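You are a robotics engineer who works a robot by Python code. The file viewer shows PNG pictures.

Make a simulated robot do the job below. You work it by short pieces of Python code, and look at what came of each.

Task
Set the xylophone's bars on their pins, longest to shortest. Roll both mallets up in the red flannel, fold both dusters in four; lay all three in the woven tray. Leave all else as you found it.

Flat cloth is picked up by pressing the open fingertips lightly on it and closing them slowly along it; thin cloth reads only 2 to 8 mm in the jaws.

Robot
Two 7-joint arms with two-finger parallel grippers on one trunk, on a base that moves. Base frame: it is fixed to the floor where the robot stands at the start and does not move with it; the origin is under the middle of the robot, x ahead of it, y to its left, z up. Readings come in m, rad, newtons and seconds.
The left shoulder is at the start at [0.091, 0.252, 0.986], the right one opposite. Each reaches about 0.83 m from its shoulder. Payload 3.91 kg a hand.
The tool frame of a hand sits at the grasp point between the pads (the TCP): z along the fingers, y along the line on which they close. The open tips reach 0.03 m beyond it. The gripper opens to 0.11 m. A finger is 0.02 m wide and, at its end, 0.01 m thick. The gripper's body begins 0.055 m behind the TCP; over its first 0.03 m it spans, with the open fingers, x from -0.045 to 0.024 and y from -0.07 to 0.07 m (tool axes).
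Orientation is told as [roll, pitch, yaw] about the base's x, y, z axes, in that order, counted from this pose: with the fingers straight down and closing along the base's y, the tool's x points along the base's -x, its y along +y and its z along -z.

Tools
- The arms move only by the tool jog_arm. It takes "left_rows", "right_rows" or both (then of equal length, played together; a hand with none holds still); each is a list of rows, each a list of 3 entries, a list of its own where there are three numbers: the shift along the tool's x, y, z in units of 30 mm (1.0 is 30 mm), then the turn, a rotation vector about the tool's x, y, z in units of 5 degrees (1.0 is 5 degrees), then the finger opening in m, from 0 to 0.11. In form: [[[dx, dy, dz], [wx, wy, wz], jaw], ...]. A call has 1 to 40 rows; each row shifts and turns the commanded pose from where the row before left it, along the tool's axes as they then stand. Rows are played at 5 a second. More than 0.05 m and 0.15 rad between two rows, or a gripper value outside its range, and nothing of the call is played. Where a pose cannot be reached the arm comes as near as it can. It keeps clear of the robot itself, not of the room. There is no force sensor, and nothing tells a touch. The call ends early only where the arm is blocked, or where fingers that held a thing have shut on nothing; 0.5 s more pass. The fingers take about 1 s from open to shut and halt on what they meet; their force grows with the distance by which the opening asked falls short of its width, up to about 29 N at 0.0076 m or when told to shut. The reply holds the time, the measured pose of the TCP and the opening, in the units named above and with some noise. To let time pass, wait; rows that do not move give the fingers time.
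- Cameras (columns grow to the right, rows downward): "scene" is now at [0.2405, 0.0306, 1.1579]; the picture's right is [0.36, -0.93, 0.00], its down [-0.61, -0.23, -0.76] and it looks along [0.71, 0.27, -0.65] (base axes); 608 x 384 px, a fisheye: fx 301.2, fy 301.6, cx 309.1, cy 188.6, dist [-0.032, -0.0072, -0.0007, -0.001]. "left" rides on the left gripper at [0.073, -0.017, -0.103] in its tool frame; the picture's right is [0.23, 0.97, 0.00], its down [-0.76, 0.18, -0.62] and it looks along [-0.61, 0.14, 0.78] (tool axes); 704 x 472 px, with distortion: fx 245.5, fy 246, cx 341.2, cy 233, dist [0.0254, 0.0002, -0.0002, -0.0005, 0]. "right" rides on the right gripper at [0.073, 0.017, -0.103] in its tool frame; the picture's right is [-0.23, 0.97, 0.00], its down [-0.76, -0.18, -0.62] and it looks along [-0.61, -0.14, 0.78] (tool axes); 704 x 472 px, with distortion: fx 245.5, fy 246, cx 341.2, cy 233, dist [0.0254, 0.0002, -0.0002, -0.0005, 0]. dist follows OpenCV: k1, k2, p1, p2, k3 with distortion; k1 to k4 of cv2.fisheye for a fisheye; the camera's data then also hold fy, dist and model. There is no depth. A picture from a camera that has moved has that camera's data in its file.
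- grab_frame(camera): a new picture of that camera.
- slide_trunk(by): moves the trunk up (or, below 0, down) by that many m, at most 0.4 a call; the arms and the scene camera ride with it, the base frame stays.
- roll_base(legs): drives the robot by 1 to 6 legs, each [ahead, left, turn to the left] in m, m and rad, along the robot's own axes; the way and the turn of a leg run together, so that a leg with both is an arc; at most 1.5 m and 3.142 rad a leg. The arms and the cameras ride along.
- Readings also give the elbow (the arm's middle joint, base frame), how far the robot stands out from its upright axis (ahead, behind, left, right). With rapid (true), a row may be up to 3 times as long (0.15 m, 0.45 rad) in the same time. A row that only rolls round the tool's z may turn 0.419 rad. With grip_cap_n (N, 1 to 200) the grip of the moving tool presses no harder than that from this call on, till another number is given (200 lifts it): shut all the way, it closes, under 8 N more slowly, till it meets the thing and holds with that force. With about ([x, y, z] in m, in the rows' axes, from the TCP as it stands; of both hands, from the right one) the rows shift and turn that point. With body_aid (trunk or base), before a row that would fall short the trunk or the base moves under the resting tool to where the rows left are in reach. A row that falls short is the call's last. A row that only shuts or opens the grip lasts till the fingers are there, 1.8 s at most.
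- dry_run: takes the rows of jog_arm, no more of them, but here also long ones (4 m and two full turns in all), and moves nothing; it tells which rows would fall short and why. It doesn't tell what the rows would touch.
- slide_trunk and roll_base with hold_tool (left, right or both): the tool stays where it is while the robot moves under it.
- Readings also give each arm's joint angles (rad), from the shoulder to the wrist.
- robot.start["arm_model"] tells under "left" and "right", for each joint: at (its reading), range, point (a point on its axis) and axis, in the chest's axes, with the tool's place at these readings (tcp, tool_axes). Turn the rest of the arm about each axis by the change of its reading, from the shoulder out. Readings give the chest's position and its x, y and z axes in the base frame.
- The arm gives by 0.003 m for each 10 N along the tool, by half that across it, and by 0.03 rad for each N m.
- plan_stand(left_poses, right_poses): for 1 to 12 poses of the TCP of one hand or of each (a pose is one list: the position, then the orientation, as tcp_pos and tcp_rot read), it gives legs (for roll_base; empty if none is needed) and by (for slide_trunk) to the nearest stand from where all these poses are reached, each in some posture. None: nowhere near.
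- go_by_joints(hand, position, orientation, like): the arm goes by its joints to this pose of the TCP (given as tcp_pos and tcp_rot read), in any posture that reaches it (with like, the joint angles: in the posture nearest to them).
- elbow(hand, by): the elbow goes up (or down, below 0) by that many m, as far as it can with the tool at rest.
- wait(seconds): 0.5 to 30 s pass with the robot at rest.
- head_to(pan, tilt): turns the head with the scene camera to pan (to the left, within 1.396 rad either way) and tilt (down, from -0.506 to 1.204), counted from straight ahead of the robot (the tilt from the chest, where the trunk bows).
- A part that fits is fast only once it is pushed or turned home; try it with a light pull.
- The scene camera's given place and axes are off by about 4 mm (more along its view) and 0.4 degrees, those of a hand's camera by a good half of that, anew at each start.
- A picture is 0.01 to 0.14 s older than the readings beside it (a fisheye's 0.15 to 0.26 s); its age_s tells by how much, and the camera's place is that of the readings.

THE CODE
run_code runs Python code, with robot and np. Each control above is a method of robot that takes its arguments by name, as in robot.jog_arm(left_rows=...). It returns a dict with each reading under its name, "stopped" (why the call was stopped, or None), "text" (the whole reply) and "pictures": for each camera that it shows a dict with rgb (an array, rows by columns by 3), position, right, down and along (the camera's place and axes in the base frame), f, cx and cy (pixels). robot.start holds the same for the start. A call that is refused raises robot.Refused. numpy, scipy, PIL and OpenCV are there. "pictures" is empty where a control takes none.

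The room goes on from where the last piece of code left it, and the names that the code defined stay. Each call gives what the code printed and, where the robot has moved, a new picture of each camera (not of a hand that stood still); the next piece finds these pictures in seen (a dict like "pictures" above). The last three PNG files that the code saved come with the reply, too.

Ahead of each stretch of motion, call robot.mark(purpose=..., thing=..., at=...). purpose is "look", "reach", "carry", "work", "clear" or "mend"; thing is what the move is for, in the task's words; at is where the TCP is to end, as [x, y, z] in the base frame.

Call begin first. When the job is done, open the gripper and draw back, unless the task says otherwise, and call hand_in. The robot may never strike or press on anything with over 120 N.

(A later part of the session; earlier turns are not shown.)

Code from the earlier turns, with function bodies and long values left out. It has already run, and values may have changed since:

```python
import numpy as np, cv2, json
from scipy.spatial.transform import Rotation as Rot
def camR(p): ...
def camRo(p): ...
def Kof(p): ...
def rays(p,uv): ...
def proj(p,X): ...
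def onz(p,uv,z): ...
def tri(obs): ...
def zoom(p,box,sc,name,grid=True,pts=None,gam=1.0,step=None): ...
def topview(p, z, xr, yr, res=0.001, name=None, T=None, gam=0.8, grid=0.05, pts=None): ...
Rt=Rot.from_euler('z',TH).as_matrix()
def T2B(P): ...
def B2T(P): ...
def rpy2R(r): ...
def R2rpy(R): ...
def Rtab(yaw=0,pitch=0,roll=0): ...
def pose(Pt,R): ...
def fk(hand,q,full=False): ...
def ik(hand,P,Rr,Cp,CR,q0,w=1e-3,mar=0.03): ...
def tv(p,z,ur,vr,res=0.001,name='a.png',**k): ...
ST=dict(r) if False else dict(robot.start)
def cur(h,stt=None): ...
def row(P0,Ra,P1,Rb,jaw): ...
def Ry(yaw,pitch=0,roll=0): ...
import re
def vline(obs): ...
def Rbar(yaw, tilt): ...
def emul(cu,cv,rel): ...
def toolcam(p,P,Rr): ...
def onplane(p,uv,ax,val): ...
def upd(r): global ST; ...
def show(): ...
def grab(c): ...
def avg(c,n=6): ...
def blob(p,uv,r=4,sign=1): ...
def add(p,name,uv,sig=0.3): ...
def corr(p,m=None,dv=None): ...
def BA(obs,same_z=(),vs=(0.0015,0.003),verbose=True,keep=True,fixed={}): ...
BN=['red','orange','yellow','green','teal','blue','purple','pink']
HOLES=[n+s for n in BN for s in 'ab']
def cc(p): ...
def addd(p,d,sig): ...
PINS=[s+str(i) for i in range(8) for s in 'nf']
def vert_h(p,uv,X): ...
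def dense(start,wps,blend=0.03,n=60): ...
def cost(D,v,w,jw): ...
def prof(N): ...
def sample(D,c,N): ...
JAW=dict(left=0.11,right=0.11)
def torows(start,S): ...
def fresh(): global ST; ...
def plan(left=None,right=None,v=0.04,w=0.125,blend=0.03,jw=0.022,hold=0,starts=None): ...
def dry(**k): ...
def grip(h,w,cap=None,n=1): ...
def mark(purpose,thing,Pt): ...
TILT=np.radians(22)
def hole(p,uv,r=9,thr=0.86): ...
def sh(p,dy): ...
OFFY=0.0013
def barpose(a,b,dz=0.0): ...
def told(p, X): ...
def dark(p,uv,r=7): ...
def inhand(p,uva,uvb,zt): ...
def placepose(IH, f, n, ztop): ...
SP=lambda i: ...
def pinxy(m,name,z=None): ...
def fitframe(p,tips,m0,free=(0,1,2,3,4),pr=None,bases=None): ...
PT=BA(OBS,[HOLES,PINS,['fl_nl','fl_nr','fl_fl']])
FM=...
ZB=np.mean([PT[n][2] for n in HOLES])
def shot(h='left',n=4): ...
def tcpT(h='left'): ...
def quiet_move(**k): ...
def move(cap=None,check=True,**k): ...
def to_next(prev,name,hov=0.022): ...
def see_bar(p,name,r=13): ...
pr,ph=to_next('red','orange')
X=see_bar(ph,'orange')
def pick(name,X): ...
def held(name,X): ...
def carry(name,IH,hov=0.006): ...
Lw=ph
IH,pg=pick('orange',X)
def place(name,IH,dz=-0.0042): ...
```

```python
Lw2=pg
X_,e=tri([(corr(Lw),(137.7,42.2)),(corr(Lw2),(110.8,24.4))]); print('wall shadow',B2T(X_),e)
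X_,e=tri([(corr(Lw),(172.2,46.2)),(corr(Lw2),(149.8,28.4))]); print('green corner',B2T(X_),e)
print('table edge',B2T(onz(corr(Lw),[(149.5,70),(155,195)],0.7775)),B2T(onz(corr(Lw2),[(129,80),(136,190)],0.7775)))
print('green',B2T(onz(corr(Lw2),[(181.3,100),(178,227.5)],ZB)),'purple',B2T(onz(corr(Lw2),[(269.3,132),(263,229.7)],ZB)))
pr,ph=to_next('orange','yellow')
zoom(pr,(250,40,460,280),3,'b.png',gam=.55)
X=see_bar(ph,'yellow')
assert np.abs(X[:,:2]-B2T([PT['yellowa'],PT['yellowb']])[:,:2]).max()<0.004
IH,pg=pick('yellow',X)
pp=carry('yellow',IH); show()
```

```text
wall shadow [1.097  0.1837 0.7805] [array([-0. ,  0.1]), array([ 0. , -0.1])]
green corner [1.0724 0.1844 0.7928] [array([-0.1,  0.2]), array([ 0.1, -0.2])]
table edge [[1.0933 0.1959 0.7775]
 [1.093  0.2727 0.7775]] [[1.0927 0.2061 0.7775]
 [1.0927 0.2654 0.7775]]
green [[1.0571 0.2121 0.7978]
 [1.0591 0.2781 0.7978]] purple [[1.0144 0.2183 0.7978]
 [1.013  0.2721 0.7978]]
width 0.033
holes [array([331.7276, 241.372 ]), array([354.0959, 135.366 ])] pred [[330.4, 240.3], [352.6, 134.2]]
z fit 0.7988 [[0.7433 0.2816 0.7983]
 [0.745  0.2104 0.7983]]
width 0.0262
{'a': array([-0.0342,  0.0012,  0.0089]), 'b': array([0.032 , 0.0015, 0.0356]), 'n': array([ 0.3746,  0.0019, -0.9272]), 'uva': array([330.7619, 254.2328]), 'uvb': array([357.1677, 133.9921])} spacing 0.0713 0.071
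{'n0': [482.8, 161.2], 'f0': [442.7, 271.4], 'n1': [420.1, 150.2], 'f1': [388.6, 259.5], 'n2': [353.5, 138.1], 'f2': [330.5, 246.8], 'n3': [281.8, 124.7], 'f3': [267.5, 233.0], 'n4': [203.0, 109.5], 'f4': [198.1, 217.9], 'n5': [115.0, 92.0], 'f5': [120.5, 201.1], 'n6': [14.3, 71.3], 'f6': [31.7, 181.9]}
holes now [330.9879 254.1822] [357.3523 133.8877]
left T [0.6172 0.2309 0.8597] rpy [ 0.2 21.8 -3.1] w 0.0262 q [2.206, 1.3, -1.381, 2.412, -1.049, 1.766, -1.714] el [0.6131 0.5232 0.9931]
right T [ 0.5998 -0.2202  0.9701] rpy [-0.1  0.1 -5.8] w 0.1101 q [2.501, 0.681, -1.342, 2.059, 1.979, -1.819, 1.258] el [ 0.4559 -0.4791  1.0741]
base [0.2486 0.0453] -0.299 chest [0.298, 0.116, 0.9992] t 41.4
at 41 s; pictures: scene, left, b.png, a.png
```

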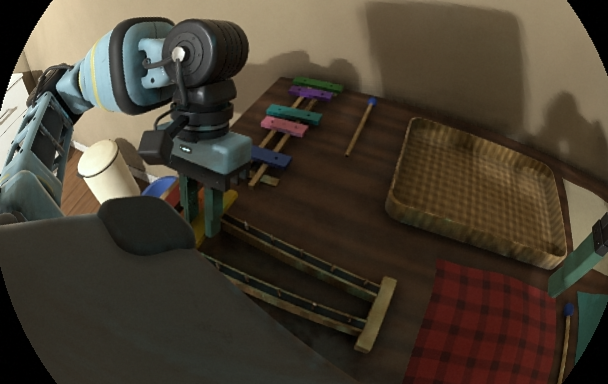

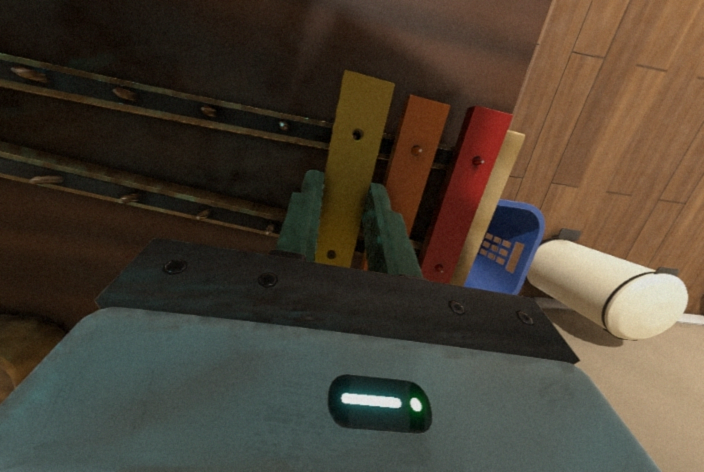

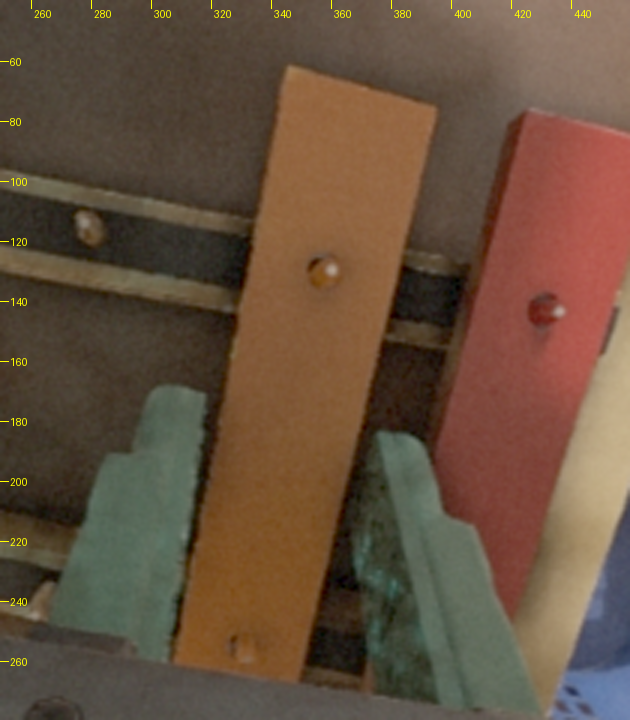

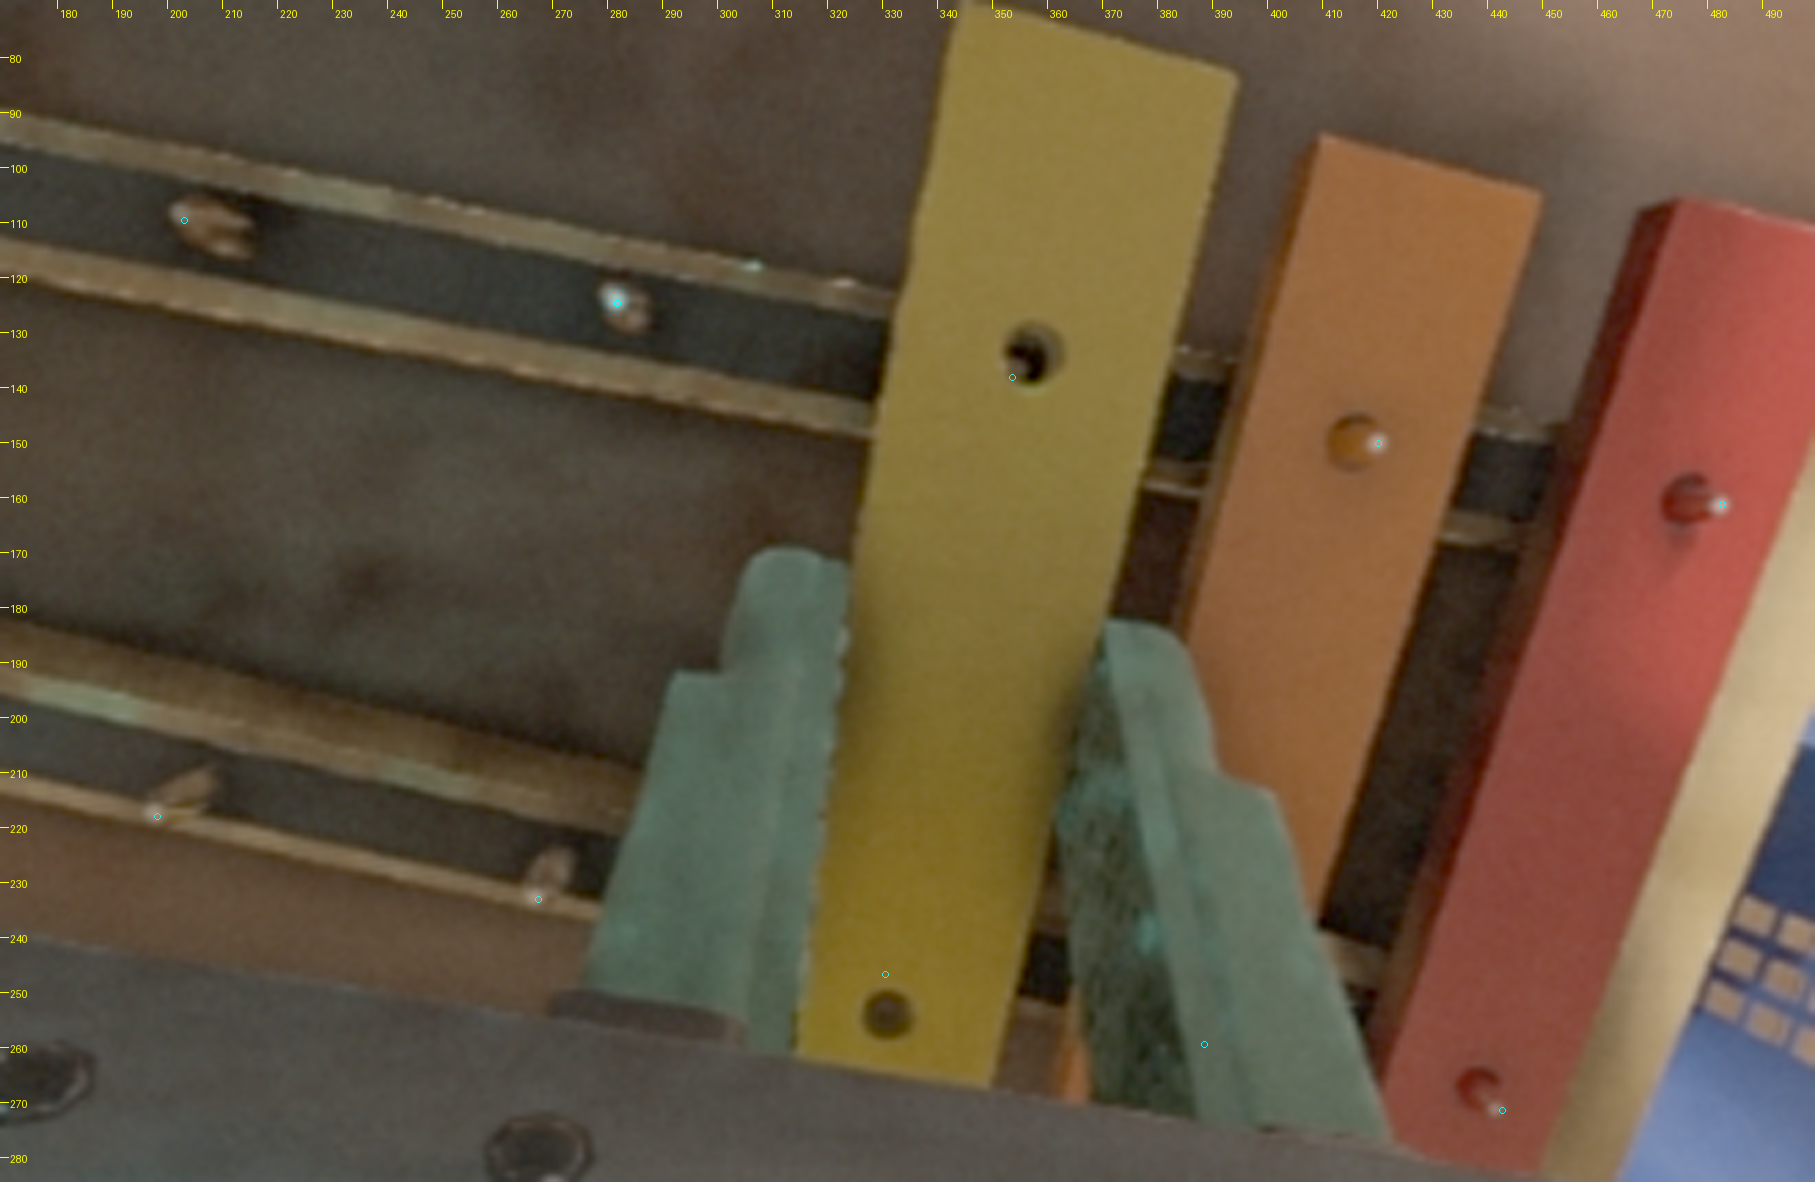

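```python
p=place('yellow',IH)
```

```text
target [0.6179 0.2311 0.84  ] from [0.6172 0.2309 0.8597]
at [0.6181 0.2316 0.8395] 0.0262
at 43 s; pictures: scene, left, a.png
```

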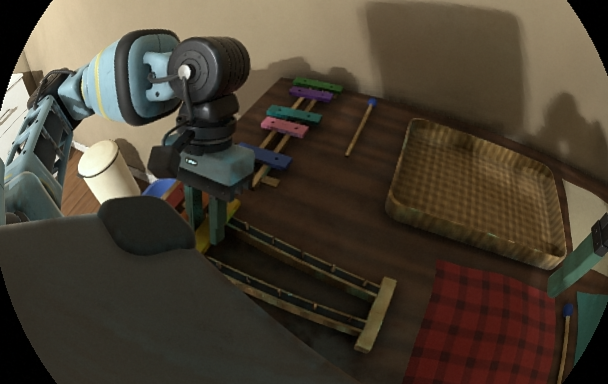

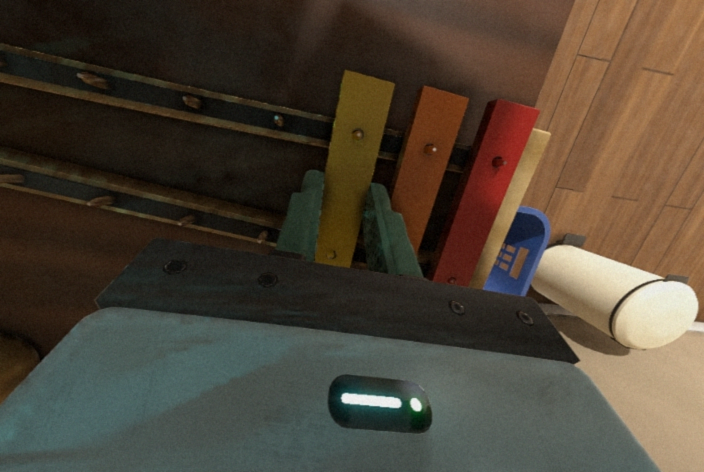

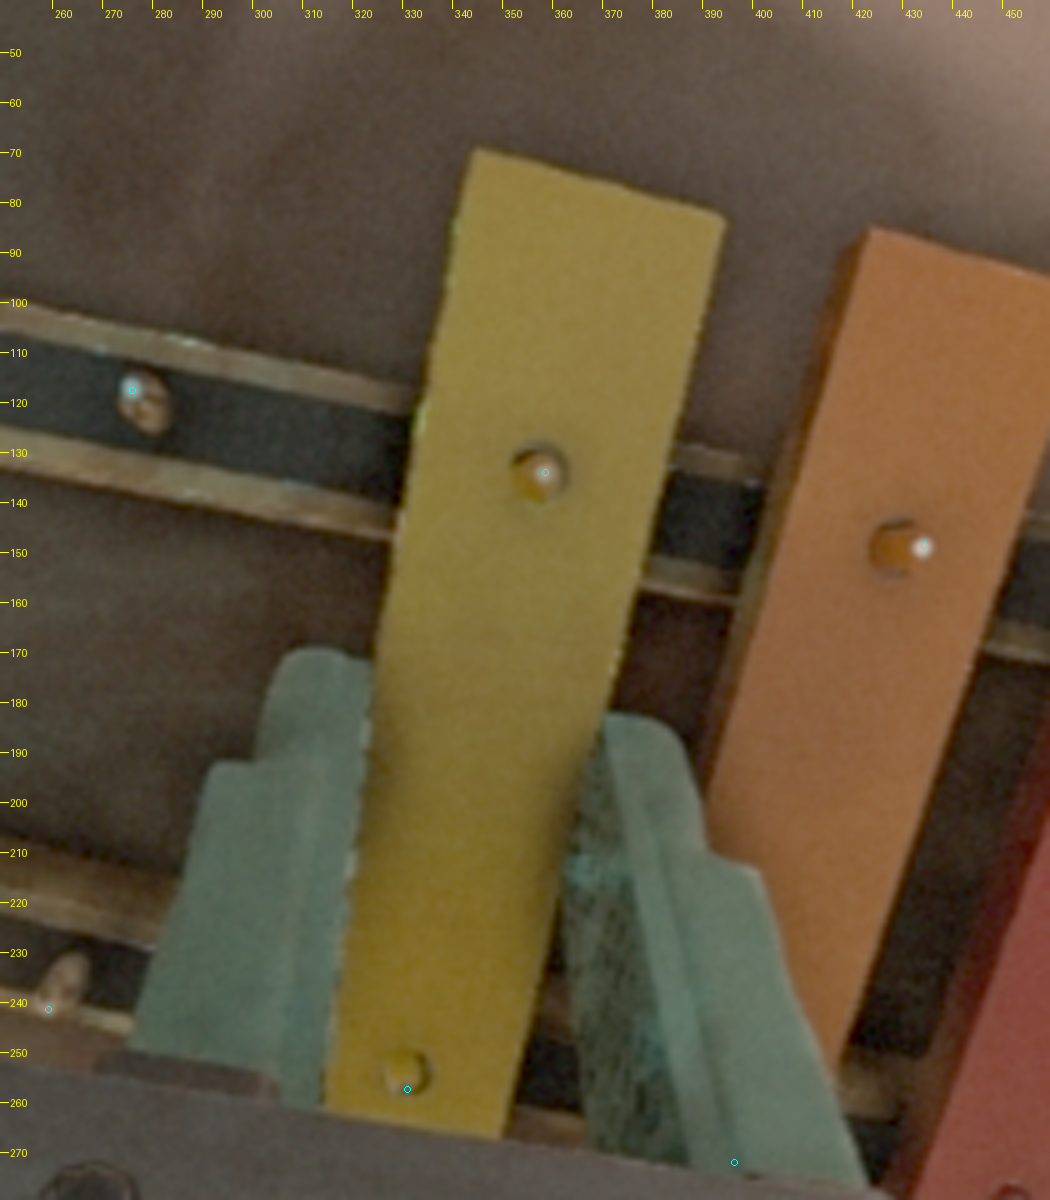

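```python
PT['purplea']=T2B([1.013,0.2721,ZB]);PT['purpleb']=T2B([1.0144,0.2183,ZB])
pr,ph=to_next('yellow','purple'); show()
Xp=see_bar(ph,'purple')
zoom(ph,(150,20,480,290),5,'a.png',gam=.6,pts=proj(corr(ph),[PT[n] for n in HOLES]),step=10)
Lw3=ph
```

```text
width 0.033
left T [1.0154 0.2537 0.8423] rpy [-0.2 21.8 91.4] w 0.033 q [2.199, 0.808, -1.421, 0.841, -1.316, 1.536, -1.206] el [0.7137 0.3949 0.9901]
right T [ 0.5999 -0.2203  0.9699] rpy [-0.1  0.1 -5.8] w 0.1101 q [2.501, 0.681, -1.342, 2.059, 1.977, -1.819, 1.257] el [ 0.4559 -0.4791  1.0741]
base [0.2486 0.0453] -0.299 chest [0.2981, 0.116, 0.9992] t 47.0
holes [array([332.2544, 228.6316]), array([348.9347, 148.9959])] pred [[333.6, 228.7], [350.5, 149.5]]
z fit 0.7972 [[1.0139 0.2724 0.7975]
 [1.0154 0.2182 0.7975]]
at 47 s; pictures: scene, left, a.png
```

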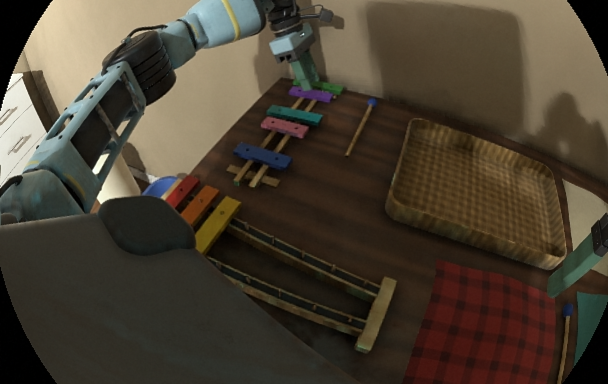

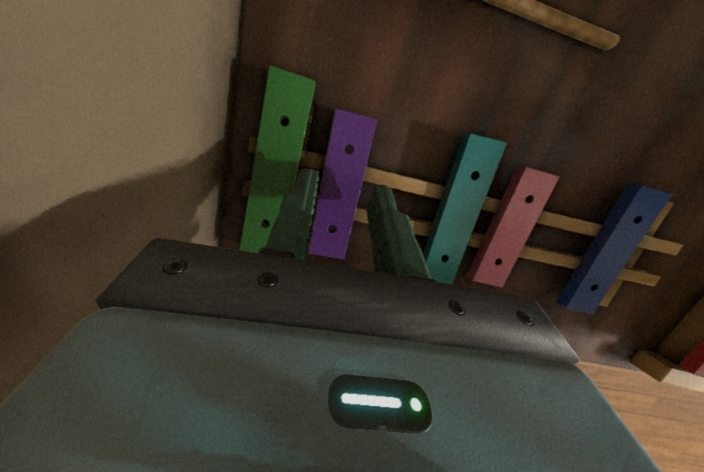

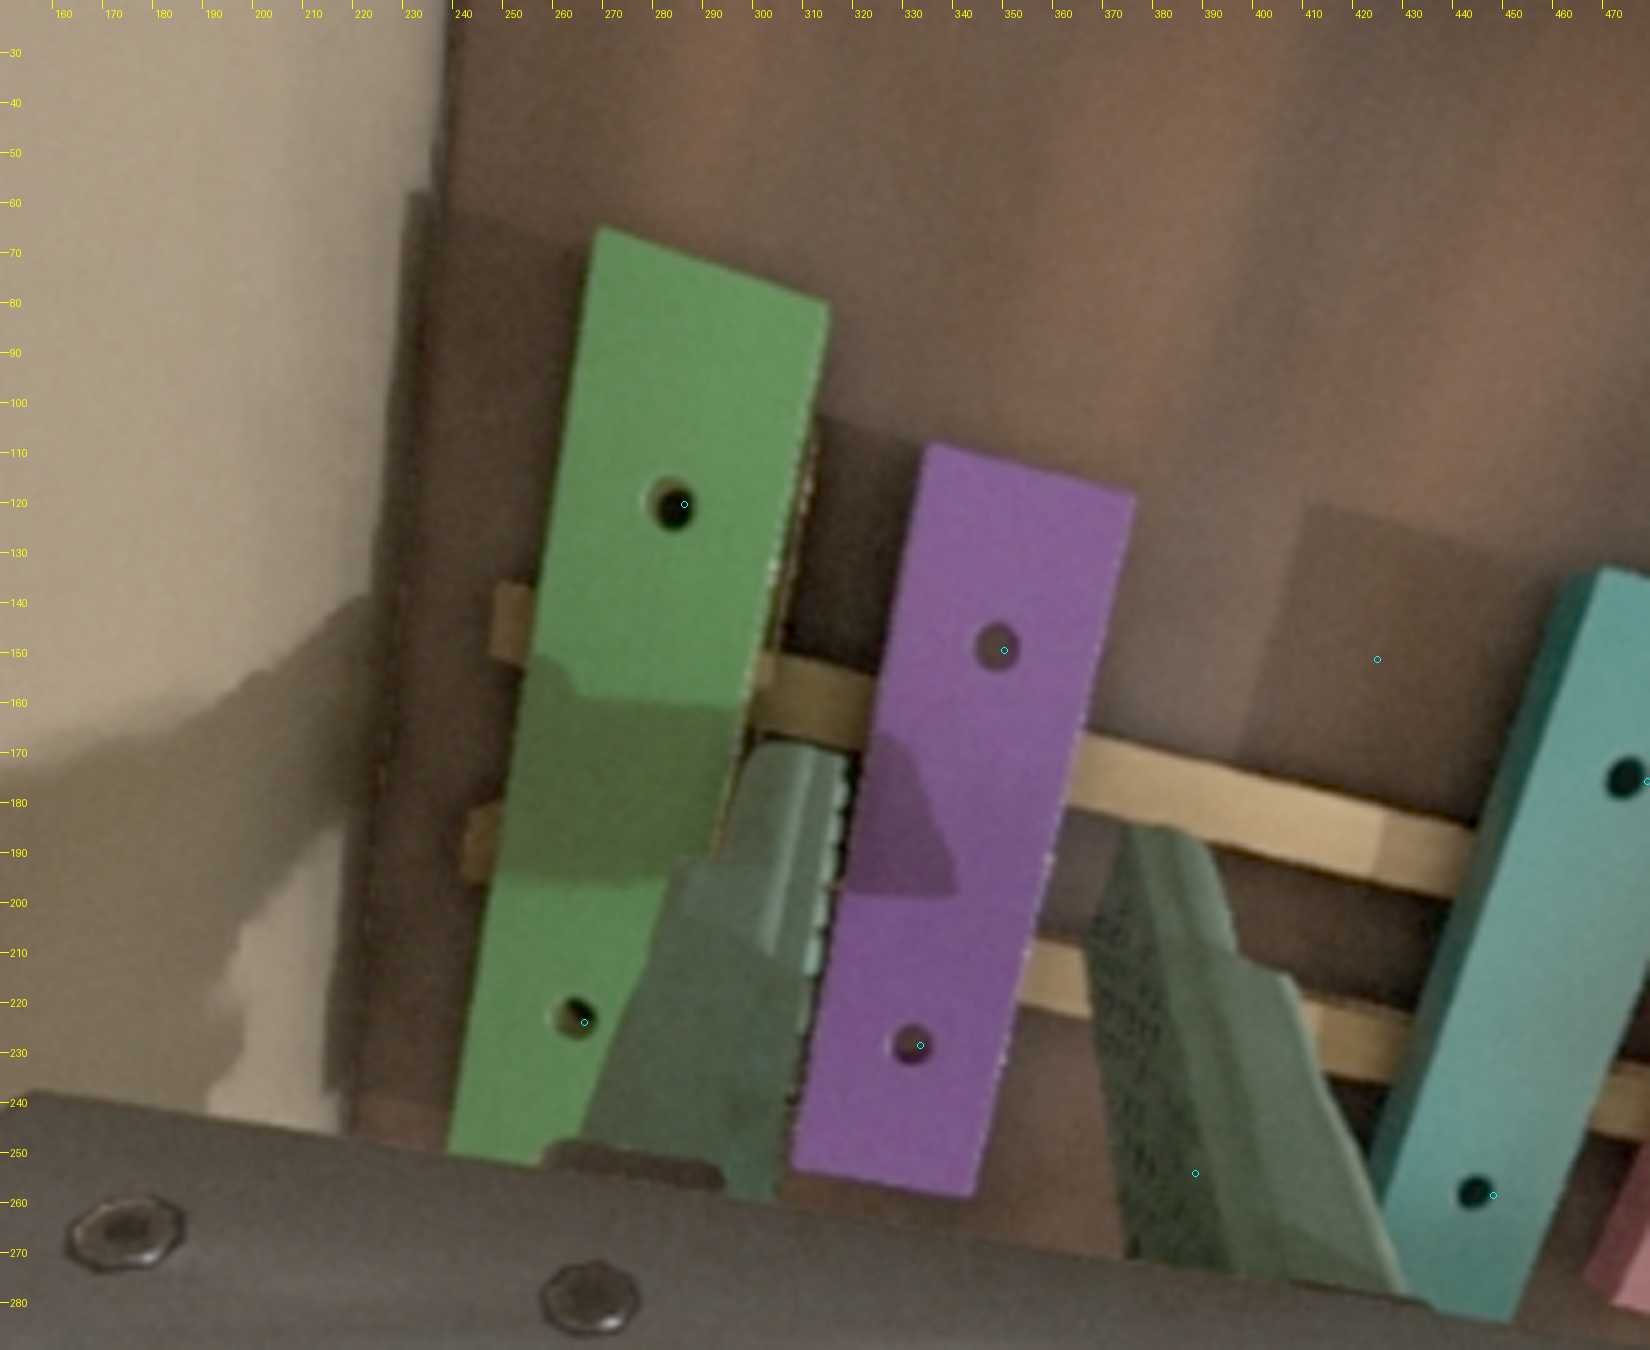

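```python
X_,e=tri([(corr(Lw),(137.7,42.2)),(corr(Lw2),(110.8,24.4)),(corr(Lw3),(231.5,57.5))]); print('wall shadow',B2T(X_),e)
Xg=B2T(onz(corr(Lw3),[(264.3,222.8),(283.5,120.2)],0.7975)); print('green',Xg)
print('teal',B2T(onz(corr(Lw3),[(444.3,258),(474.5,175)],0.7975)),'edge',B2T(onz(corr(Lw3),[(232.5,115),(225,185)],0.7775)))
Pp_,Rp_=barpose(Xp[0],Xp[1],dz=0.001); print(Pp_)
Rg0=Rbar(np.pi/2,TILT)
Rl=Rt@Rot.from_euler('y',np.radians(-4)).as_matrix()@Rt.T@Rg0
cg=Xg.mean(0)
# fingers' mid-plane at the tips: 19.5 mm nearer than the bar's middle
Pe=np.array([cg[0]-0.0190+OFFY-0.0021,cg[1]+0.008,0.8185+0.0003]); print(Pe)
k=dict(left=[(Pp_+[0,0,0.013],Rp_),(Pp_,Rp_),(Pp_+[-0.0455,0,0],Rg0),(Pp_+[-0.044,0,0.022],Rg0),(Pe+[-0.012,0,0.022],Rl,0.072),(Pe+[0,0,0.02],Rl,0.072)],v=0.016,blend=[0.004,0.001,0.001,0.008,0.005])
dry(**{**k,'left':k['left']+[(Pe,Rl)]})
```

```text
wall shadow [1.0971 0.1837 0.7803] [array([-0. ,  0.2]), array([0.1, 0.1]), array([ 0. , -0.3])]
green [[1.0602 0.2783 0.7975]
 [1.0583 0.2119 0.7975]]
teal [[0.9255 0.2767 0.7975]
 [0.927  0.2142 0.7975]] edge [[1.0943 0.2155 0.7775]
 [1.0945 0.2626 0.7775]]
[1.0157 0.2533 0.8195]
[1.0394 0.2531 0.8188]
Traceback (most recent call last):
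  File "code35", line 12, in <module>
    dry(**{**k,'left':k['left']+[(Pe,Rl)]})
    ~~~^^^^^^^^^^^^^^^^^^^^^^^^^^^^^^^^^^^^
  File "code19", line 52, in dry
    rows=plan(**k); n=len(next(iter(rows.values())))
  File "code19", line 45, in plan
    D=dense(st,W,blend); info[h]=(st,D,cost(D,v,w,jw))
  File "code19", line 9, in dense
    fa=[0]+[min(0.5,bl[i-1]/Ls[i]) for i in range(1,len(W)-1)]
                    ~~^^^^^
IndexError: list index out of range
at 47 s; pictures: none, as the robot has not moved
```

```python
mark("work","purple bar, slid aside to free the green bar",Pp_+[-0.045,0,0])
move(left=[(Pp_+[0,0,0.013],Rp_),(Pp_,Rp_),(Pp_+[-0.045,0,0],Rg0)],v=0.014,blend=[0.004,0.001])
mark("reach","green bar",Pe+[0,0,0.02])
move(left=[(Pp_+[-0.0435,0,0.024],Rg0),(Pe+[-0.015,0,0.024],Rl,0.072),(Pe+[0,0,0.02],Rl,0.072)],v=0.025,blend=[0.008,0.005])
show(); ph=shot()
P,Rr=ph['tcp']
fing=[P+Rr@np.array([x,s*(0.036+t)+OFFY,0.0296]) for x in(0.0092,-0.0094) for s in(1,-1) for t in (0,0.0105)]
print(B2T(fing))
zoom(ph,(150,20,480,290),5,'a.png',gam=.6,pts=proj(corr(ph),np.array(fing)-[0,0,0.02]),step=10)
print(B2T(onz(corr(ph),[hole(ph,proj(corr(ph),T2B(x))[0],13) if hole(ph,proj(corr(ph),T2B(x))[0],13) is not None else (0,0) for x in Xg],0.7975)))
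```

```text
left T [1.0393 0.2528 0.8383] rpy [-4.  22.2 88.3] w 0.0717 q [2.201, 0.728, -1.419, 0.677, -1.328, 1.504, -1.339] el [0.7234 0.3695 0.9902]
right T [ 0.5998 -0.2202  0.9699] rpy [-0.1  0.1 -5.8] w 0.1101 q [2.501, 0.681, -1.342, 2.059, 1.979, -1.819, 1.258] el [ 0.4559 -0.4791  1.0741]
base [0.2486 0.0453] -0.299 chest [0.2981, 0.1161, 0.9988] t 50.2
[[1.0036 0.2331 0.812 ]
 [0.9931 0.2332 0.8114]
 [1.0754 0.2329 0.8167]
 [1.0859 0.2329 0.8174]
 [1.0041 0.2503 0.805 ]
 [0.9936 0.2504 0.8043]
 [1.0759 0.2501 0.8097]
 [1.0864 0.2501 0.8103]]
[[1.0602 0.2785 0.7975]
 [1.0584 0.2122 0.7975]]
at 50 s; pictures: scene, left, a.png
```

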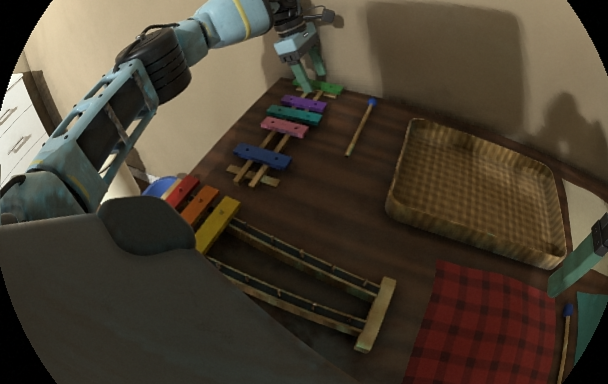

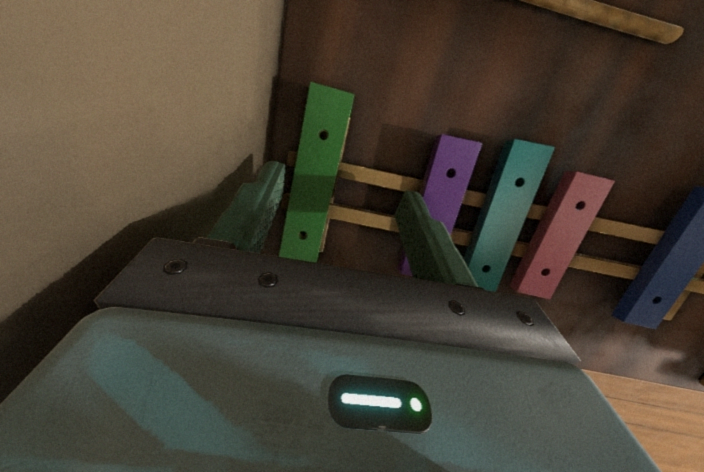

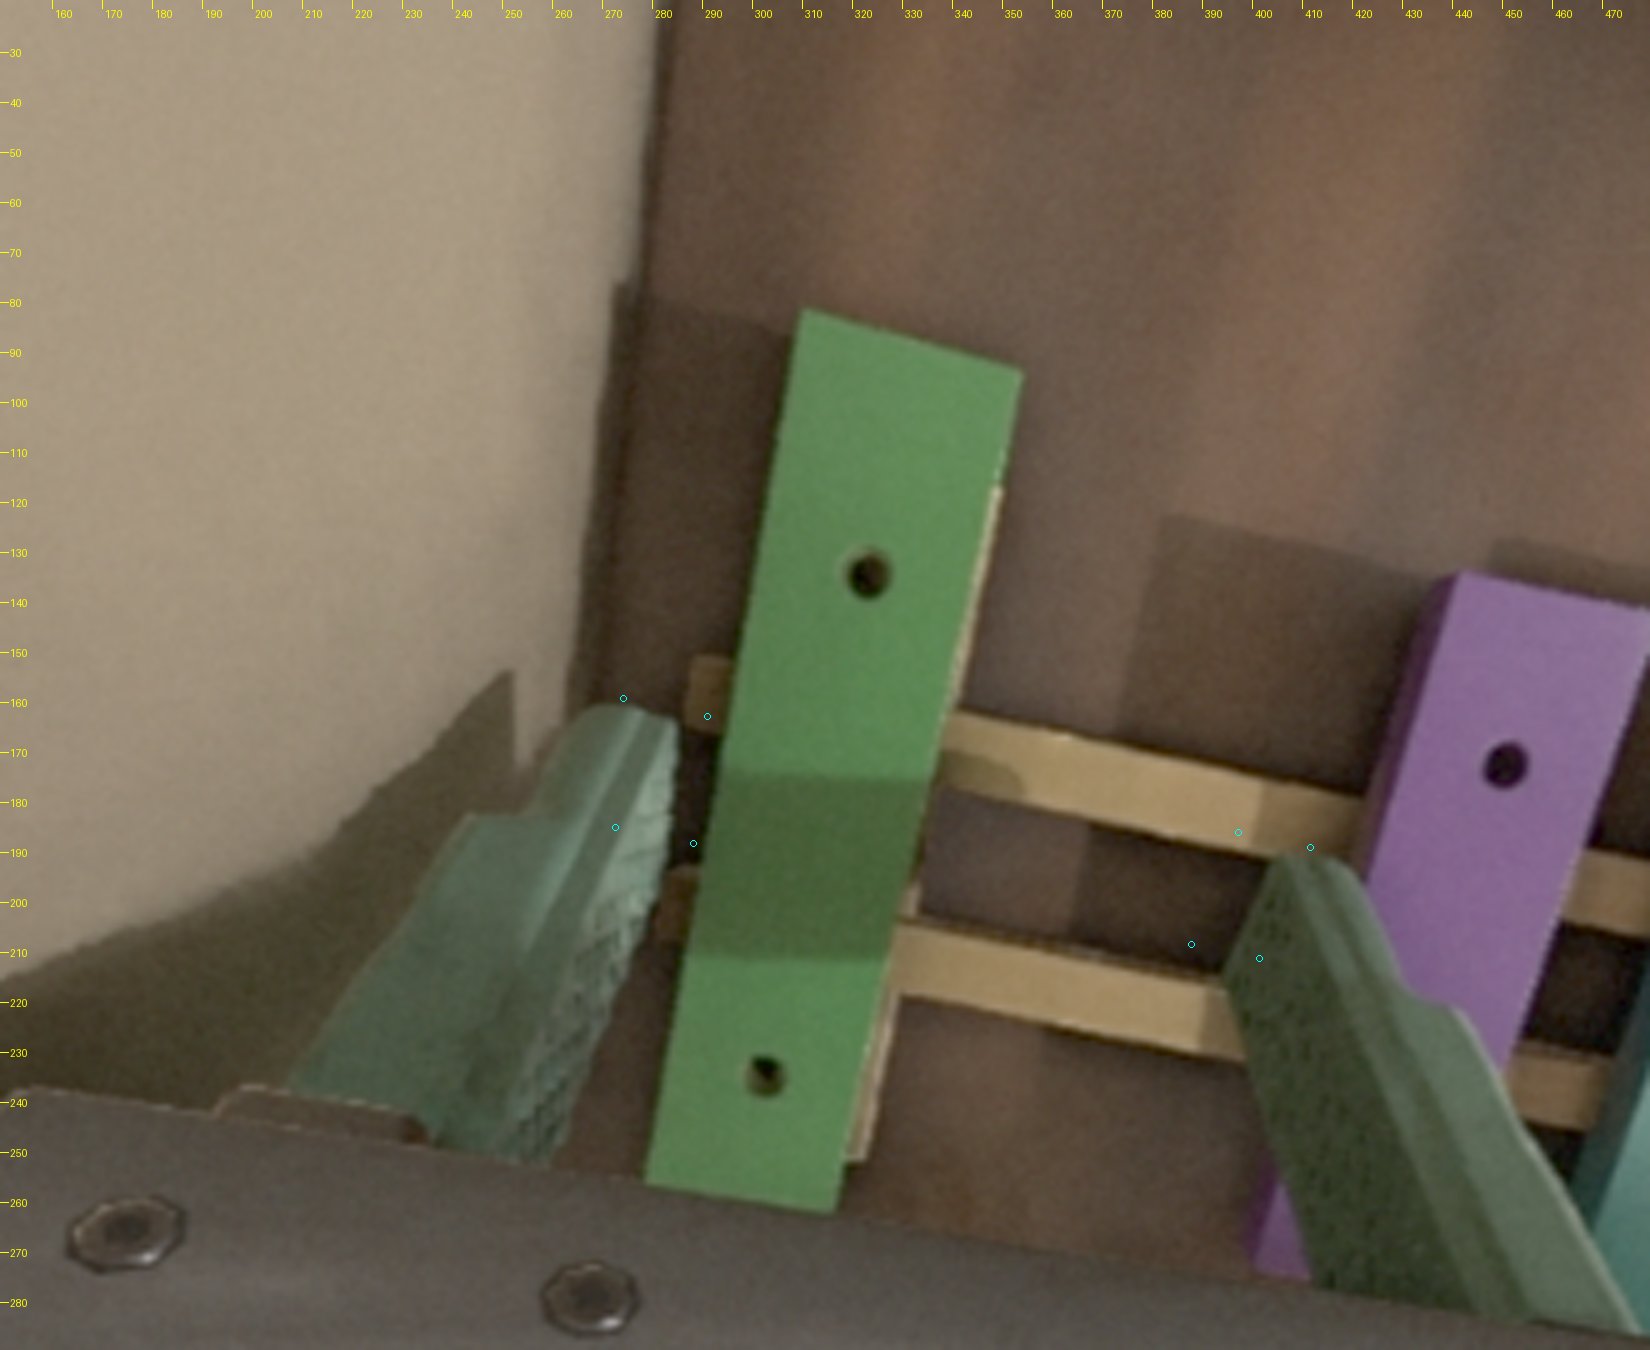

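```python
def see_other(p,names,z=0.7975):
    out={}
    for n,guess in names.items():
        hs=[hole(p,g,12) for g in guess]; out[n]=[None if h is None else B2T(onz(corr(p),[h],z))[0] for h in hs]
    return out
print(see_other(ph,dict(purple=[(450.5,172.3)],teal=[(486,268),(519,182)],pink=[(545,272),(580,205)])))
Pf=np.array([1.031,Pe[1],0.8185])
mark("reach","green bar",Pf)
move(left=[(Pe,Rl,0.072),(Pf,Rg0,0.033)],v=0.012,blend=0.0005,jw=0.008)
grip('left',0.0,cap=20); show()
Xg2=np.array([[1.031-OFFY,0.2785,0.7975],[1.031-OFFY,0.2122,0.7975]])
IH,pg=held('green',Xg2)
zoom(pg,(200,40,560,300),4,'a.png',gam=.6,pts=[IH['uva'],IH['uvb']])
```

```text
{'purple': [array([0.9731, 0.2178, 0.7975])], 'teal': [array([0.9258, 0.2769, 0.7975]), array([0.9271, 0.2143, 0.7975])], 'pink': [array([0.8829, 0.2706, 0.7975]), array([0.8814, 0.2206, 0.7975])]}
width 0.0262
left T [1.0315 0.2535 0.8183] rpy [ 0.  21.8 90.2] w 0.0262 q [2.171, 0.714, -1.422, 0.649, -1.318, 1.534, -1.333] el [0.7252 0.365  0.9821]
right T [ 0.5999 -0.2203  0.9699] rpy [-0.1  0.1 -5.8] w 0.1101 q [2.501, 0.681, -1.342, 2.059, 1.979, -1.819, 1.258] el [ 0.4559 -0.4791  1.0741]
base [0.2486 0.0453] -0.299 chest [0.2982, 0.116, 0.9988] t 53.3
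{'a': array([-0.0308,  0.0015,  0.0101]), 'b': array([0.0309, 0.0014, 0.0348]), 'n': array([ 0.3718,  0.    , -0.9283]), 'uva': array([332.3778, 249.2116]), 'uvb': array([356.8775, 136.6504])} spacing 0.0665 0.0668
at 53 s; pictures: scene, left, a.png
```

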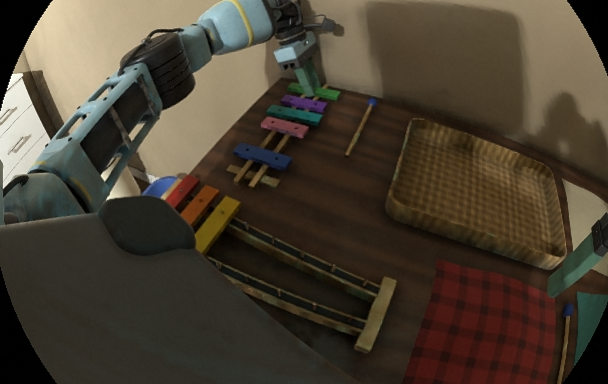

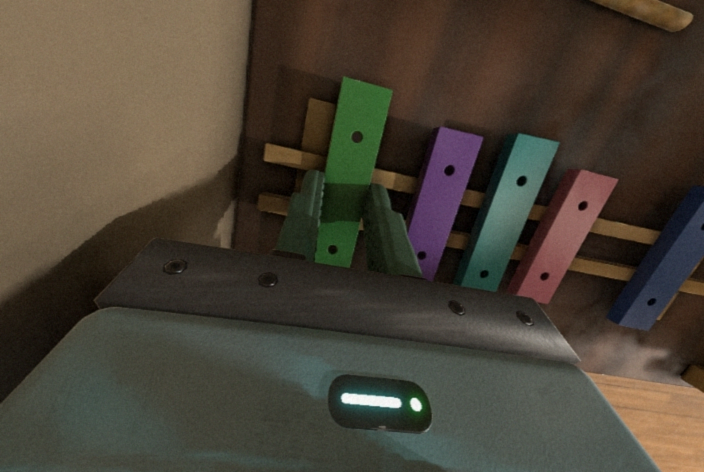

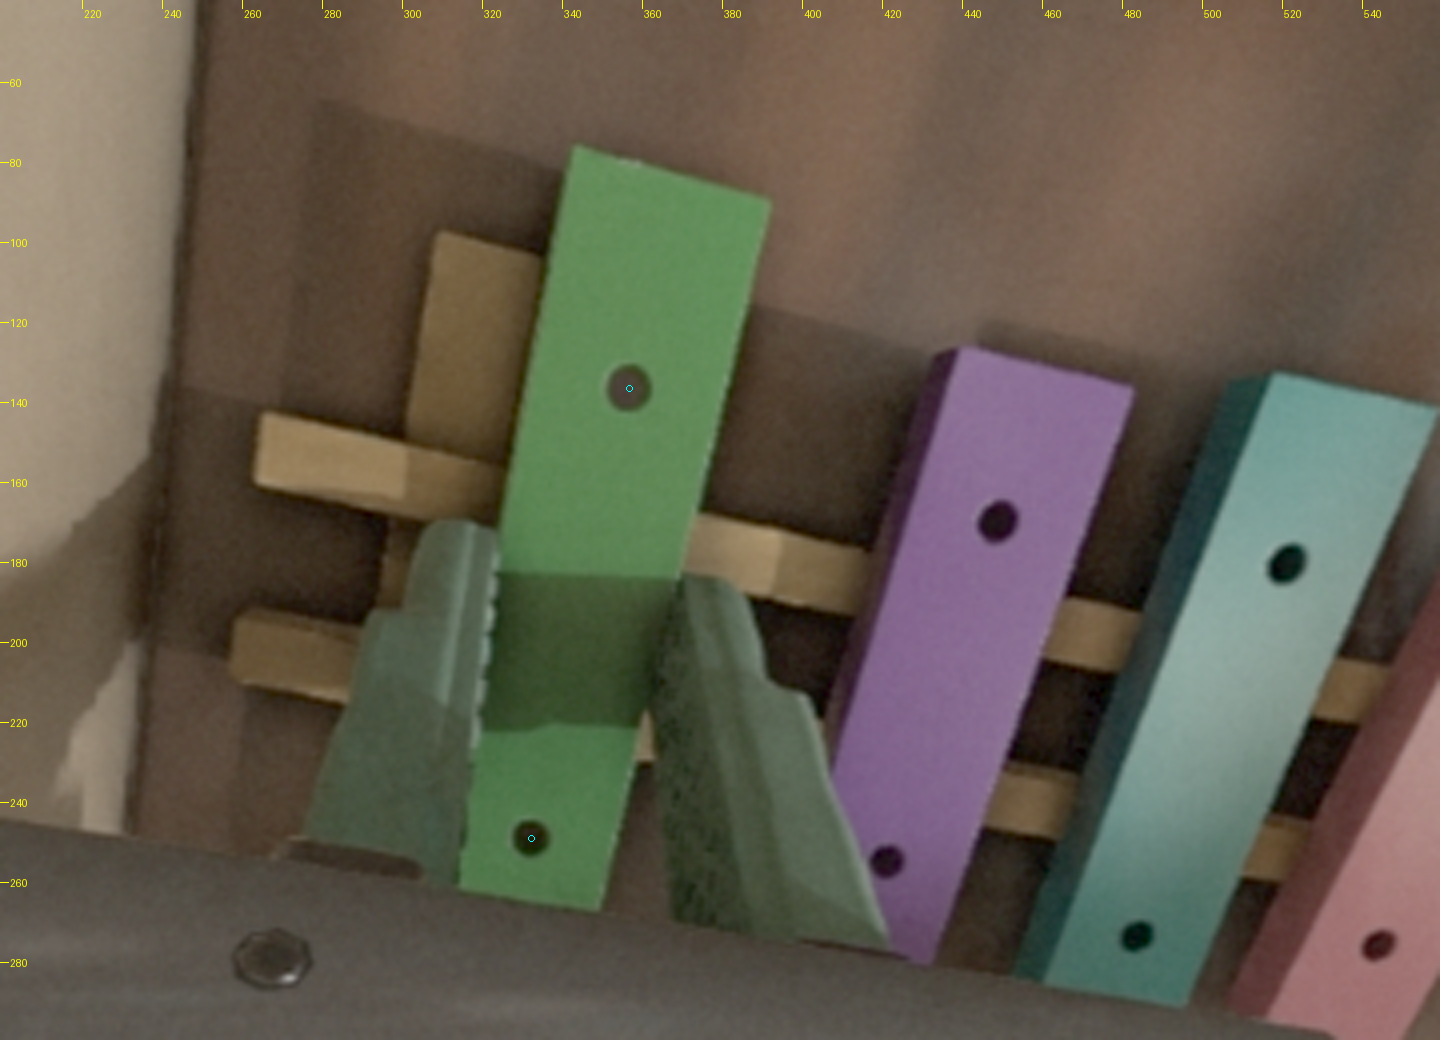

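```python
o=see_other(pg,dict(purple=[(421,254.5),(449,170)])); print(o)
PT['purplea'],PT['purpleb']=T2B(o['purple'][0]-[0.001,0,0]),T2B(o['purple'][1]-[0.001,0,0])
pp=carry('green',IH); show()
```

```text
{'purple': [array([0.9727, 0.2718, 0.7975]), array([0.9731, 0.2177, 0.7975])]}
{'n0': [543.8, 172.8], 'f0': [496.8, 280.1], 'n1': [483.5, 162.5], 'f1': [444.9, 268.4], 'n2': [420.1, 151.5], 'f2': [389.9, 256.0], 'n3': [352.9, 139.3], 'f3': [331.0, 242.8], 'n4': [280.7, 125.9], 'f4': [267.2, 228.6], 'n5': [201.6, 110.7], 'f5': [197.0, 212.9], 'n6': [113.4, 93.2], 'f6': [118.6, 195.5], 'n7': [12.7, 72.6], 'f7': [29.0, 175.6]}
holes now [331.6521 249.0832] [356.5133 136.8093]
left T [0.6165 0.1886 0.8582] rpy [-0.1 21.9 -3.2] w 0.0262 q [2.175, 1.147, -1.363, 2.389, -1.059, 1.719, -1.592] el [0.6504 0.4885 0.99  ]
right T [ 0.6    -0.2203  0.9696] rpy [-0.1  0.1 -5.8] w 0.1101 q [2.496, 0.682, -1.346, 2.061, 1.974, -1.815, 1.257] el [ 0.4559 -0.4791  1.075 ]
base [0.2486 0.0453] -0.299 chest [0.2976, 0.116, 1.0011] t 57.1
at 57 s; pictures: scene, left, a.png
```

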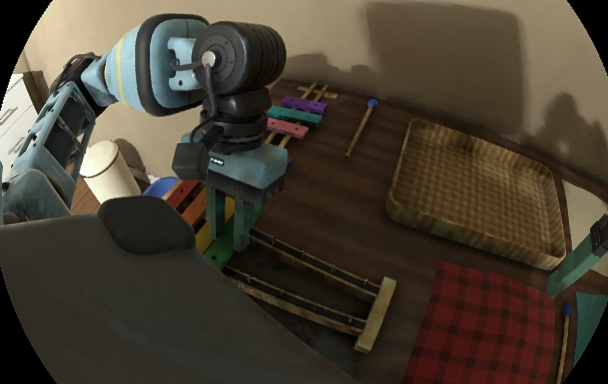

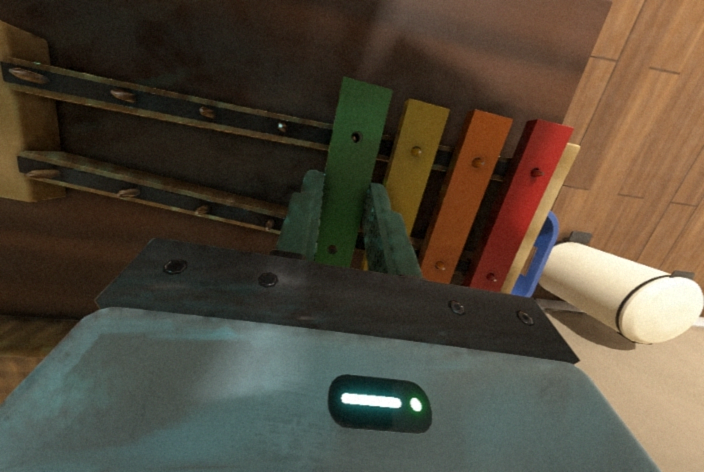

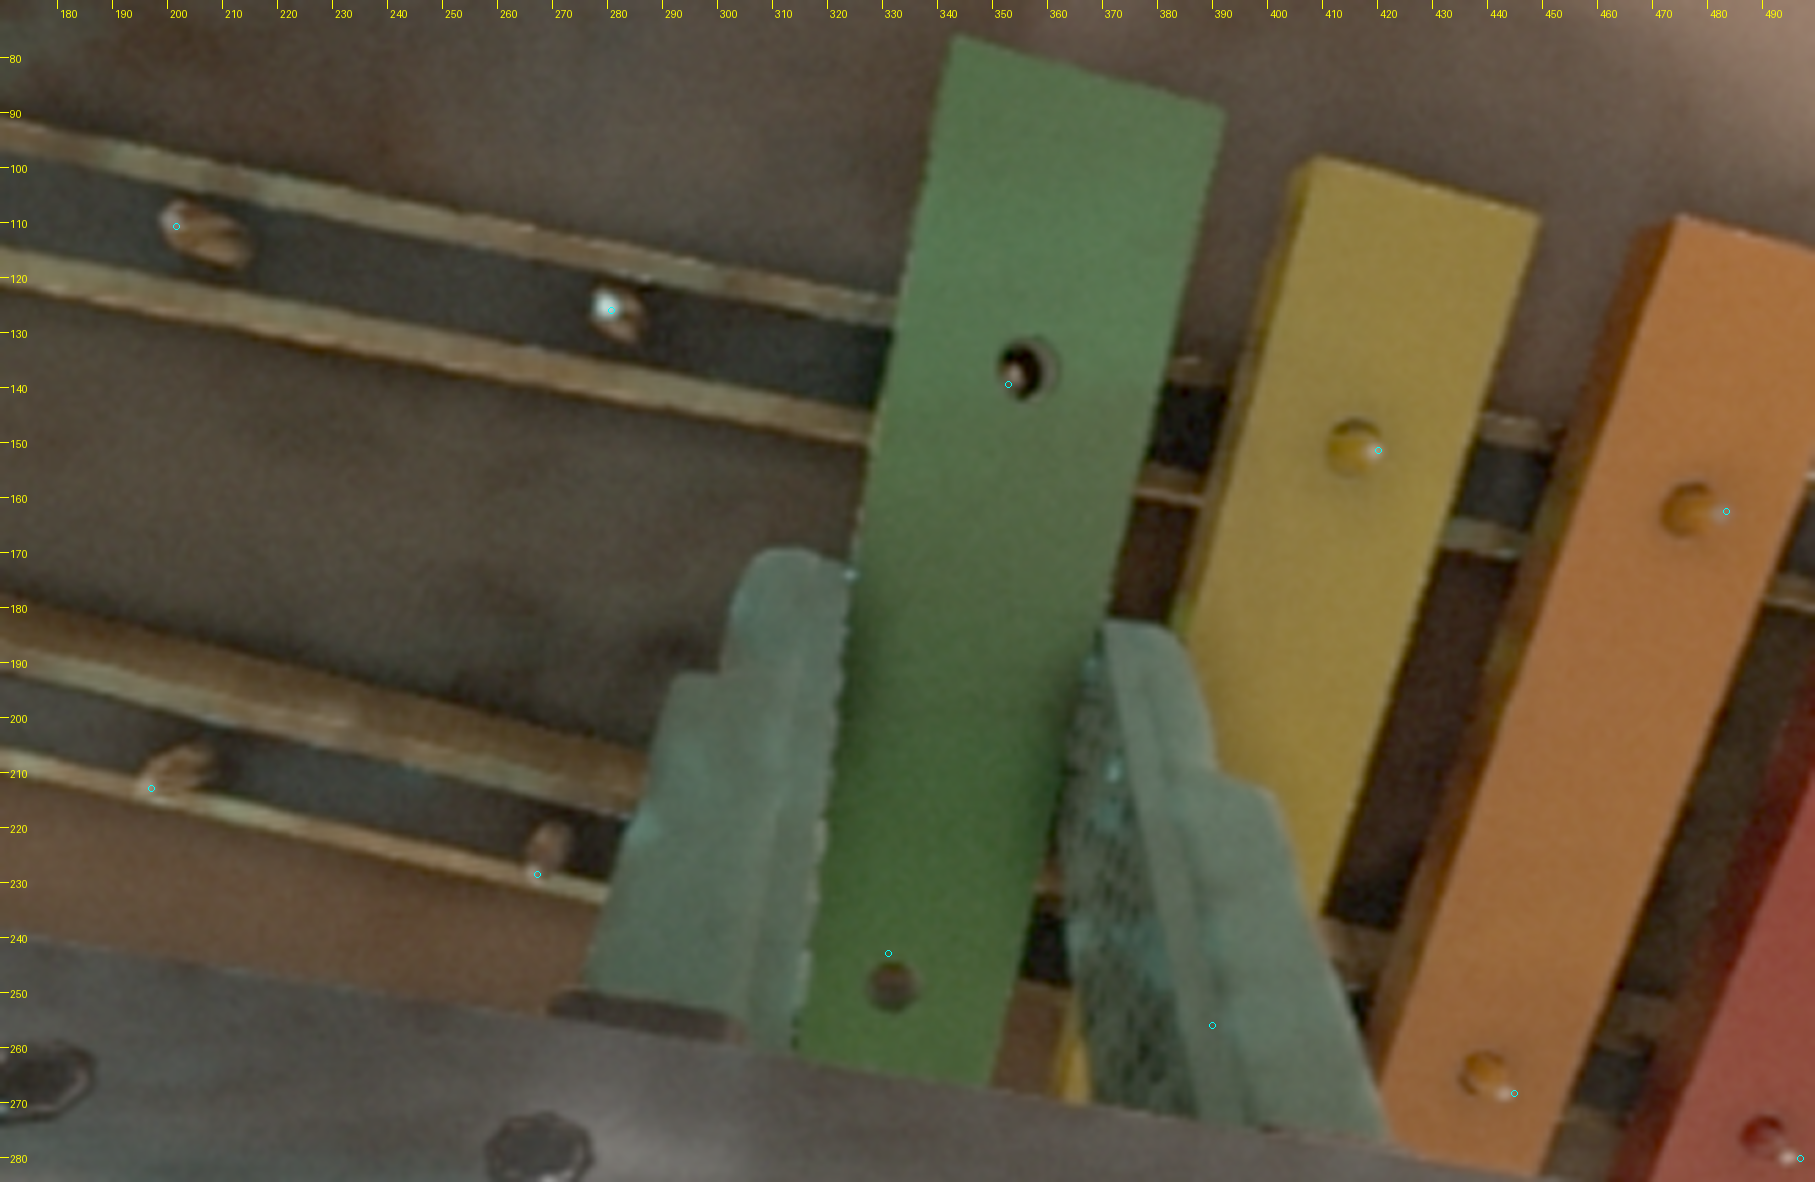

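```python
FM=fitframe(pp,dict(n4=(280,125),f4=(266.5,228.3),f5=(196,212.7),n5=(200.6,109.8),n2=(419,151.6),n1=(482,162.8),f1=(443,268.3),f0=(494.7,280)),FM,pr=[1,1,0.005,0.0001,0.001])
p=place('green',IH)
```

```text
frame [ 0.6154  0.3169 -0.0552  0.0426  0.8229] yaw -3.16 res px [-0.2  0.4 -0.4 -0.2  0.1 -0.5  0.3  0.2 -0.2 -0.2 -0.1 -0.1  0.3  0.1  0.3  0.2]
target [0.6167 0.1875 0.8395] from [0.6165 0.1886 0.8582]
at [0.6169 0.1877 0.8401] 0.0262
at 58 s; pictures: scene, left, a.png
```

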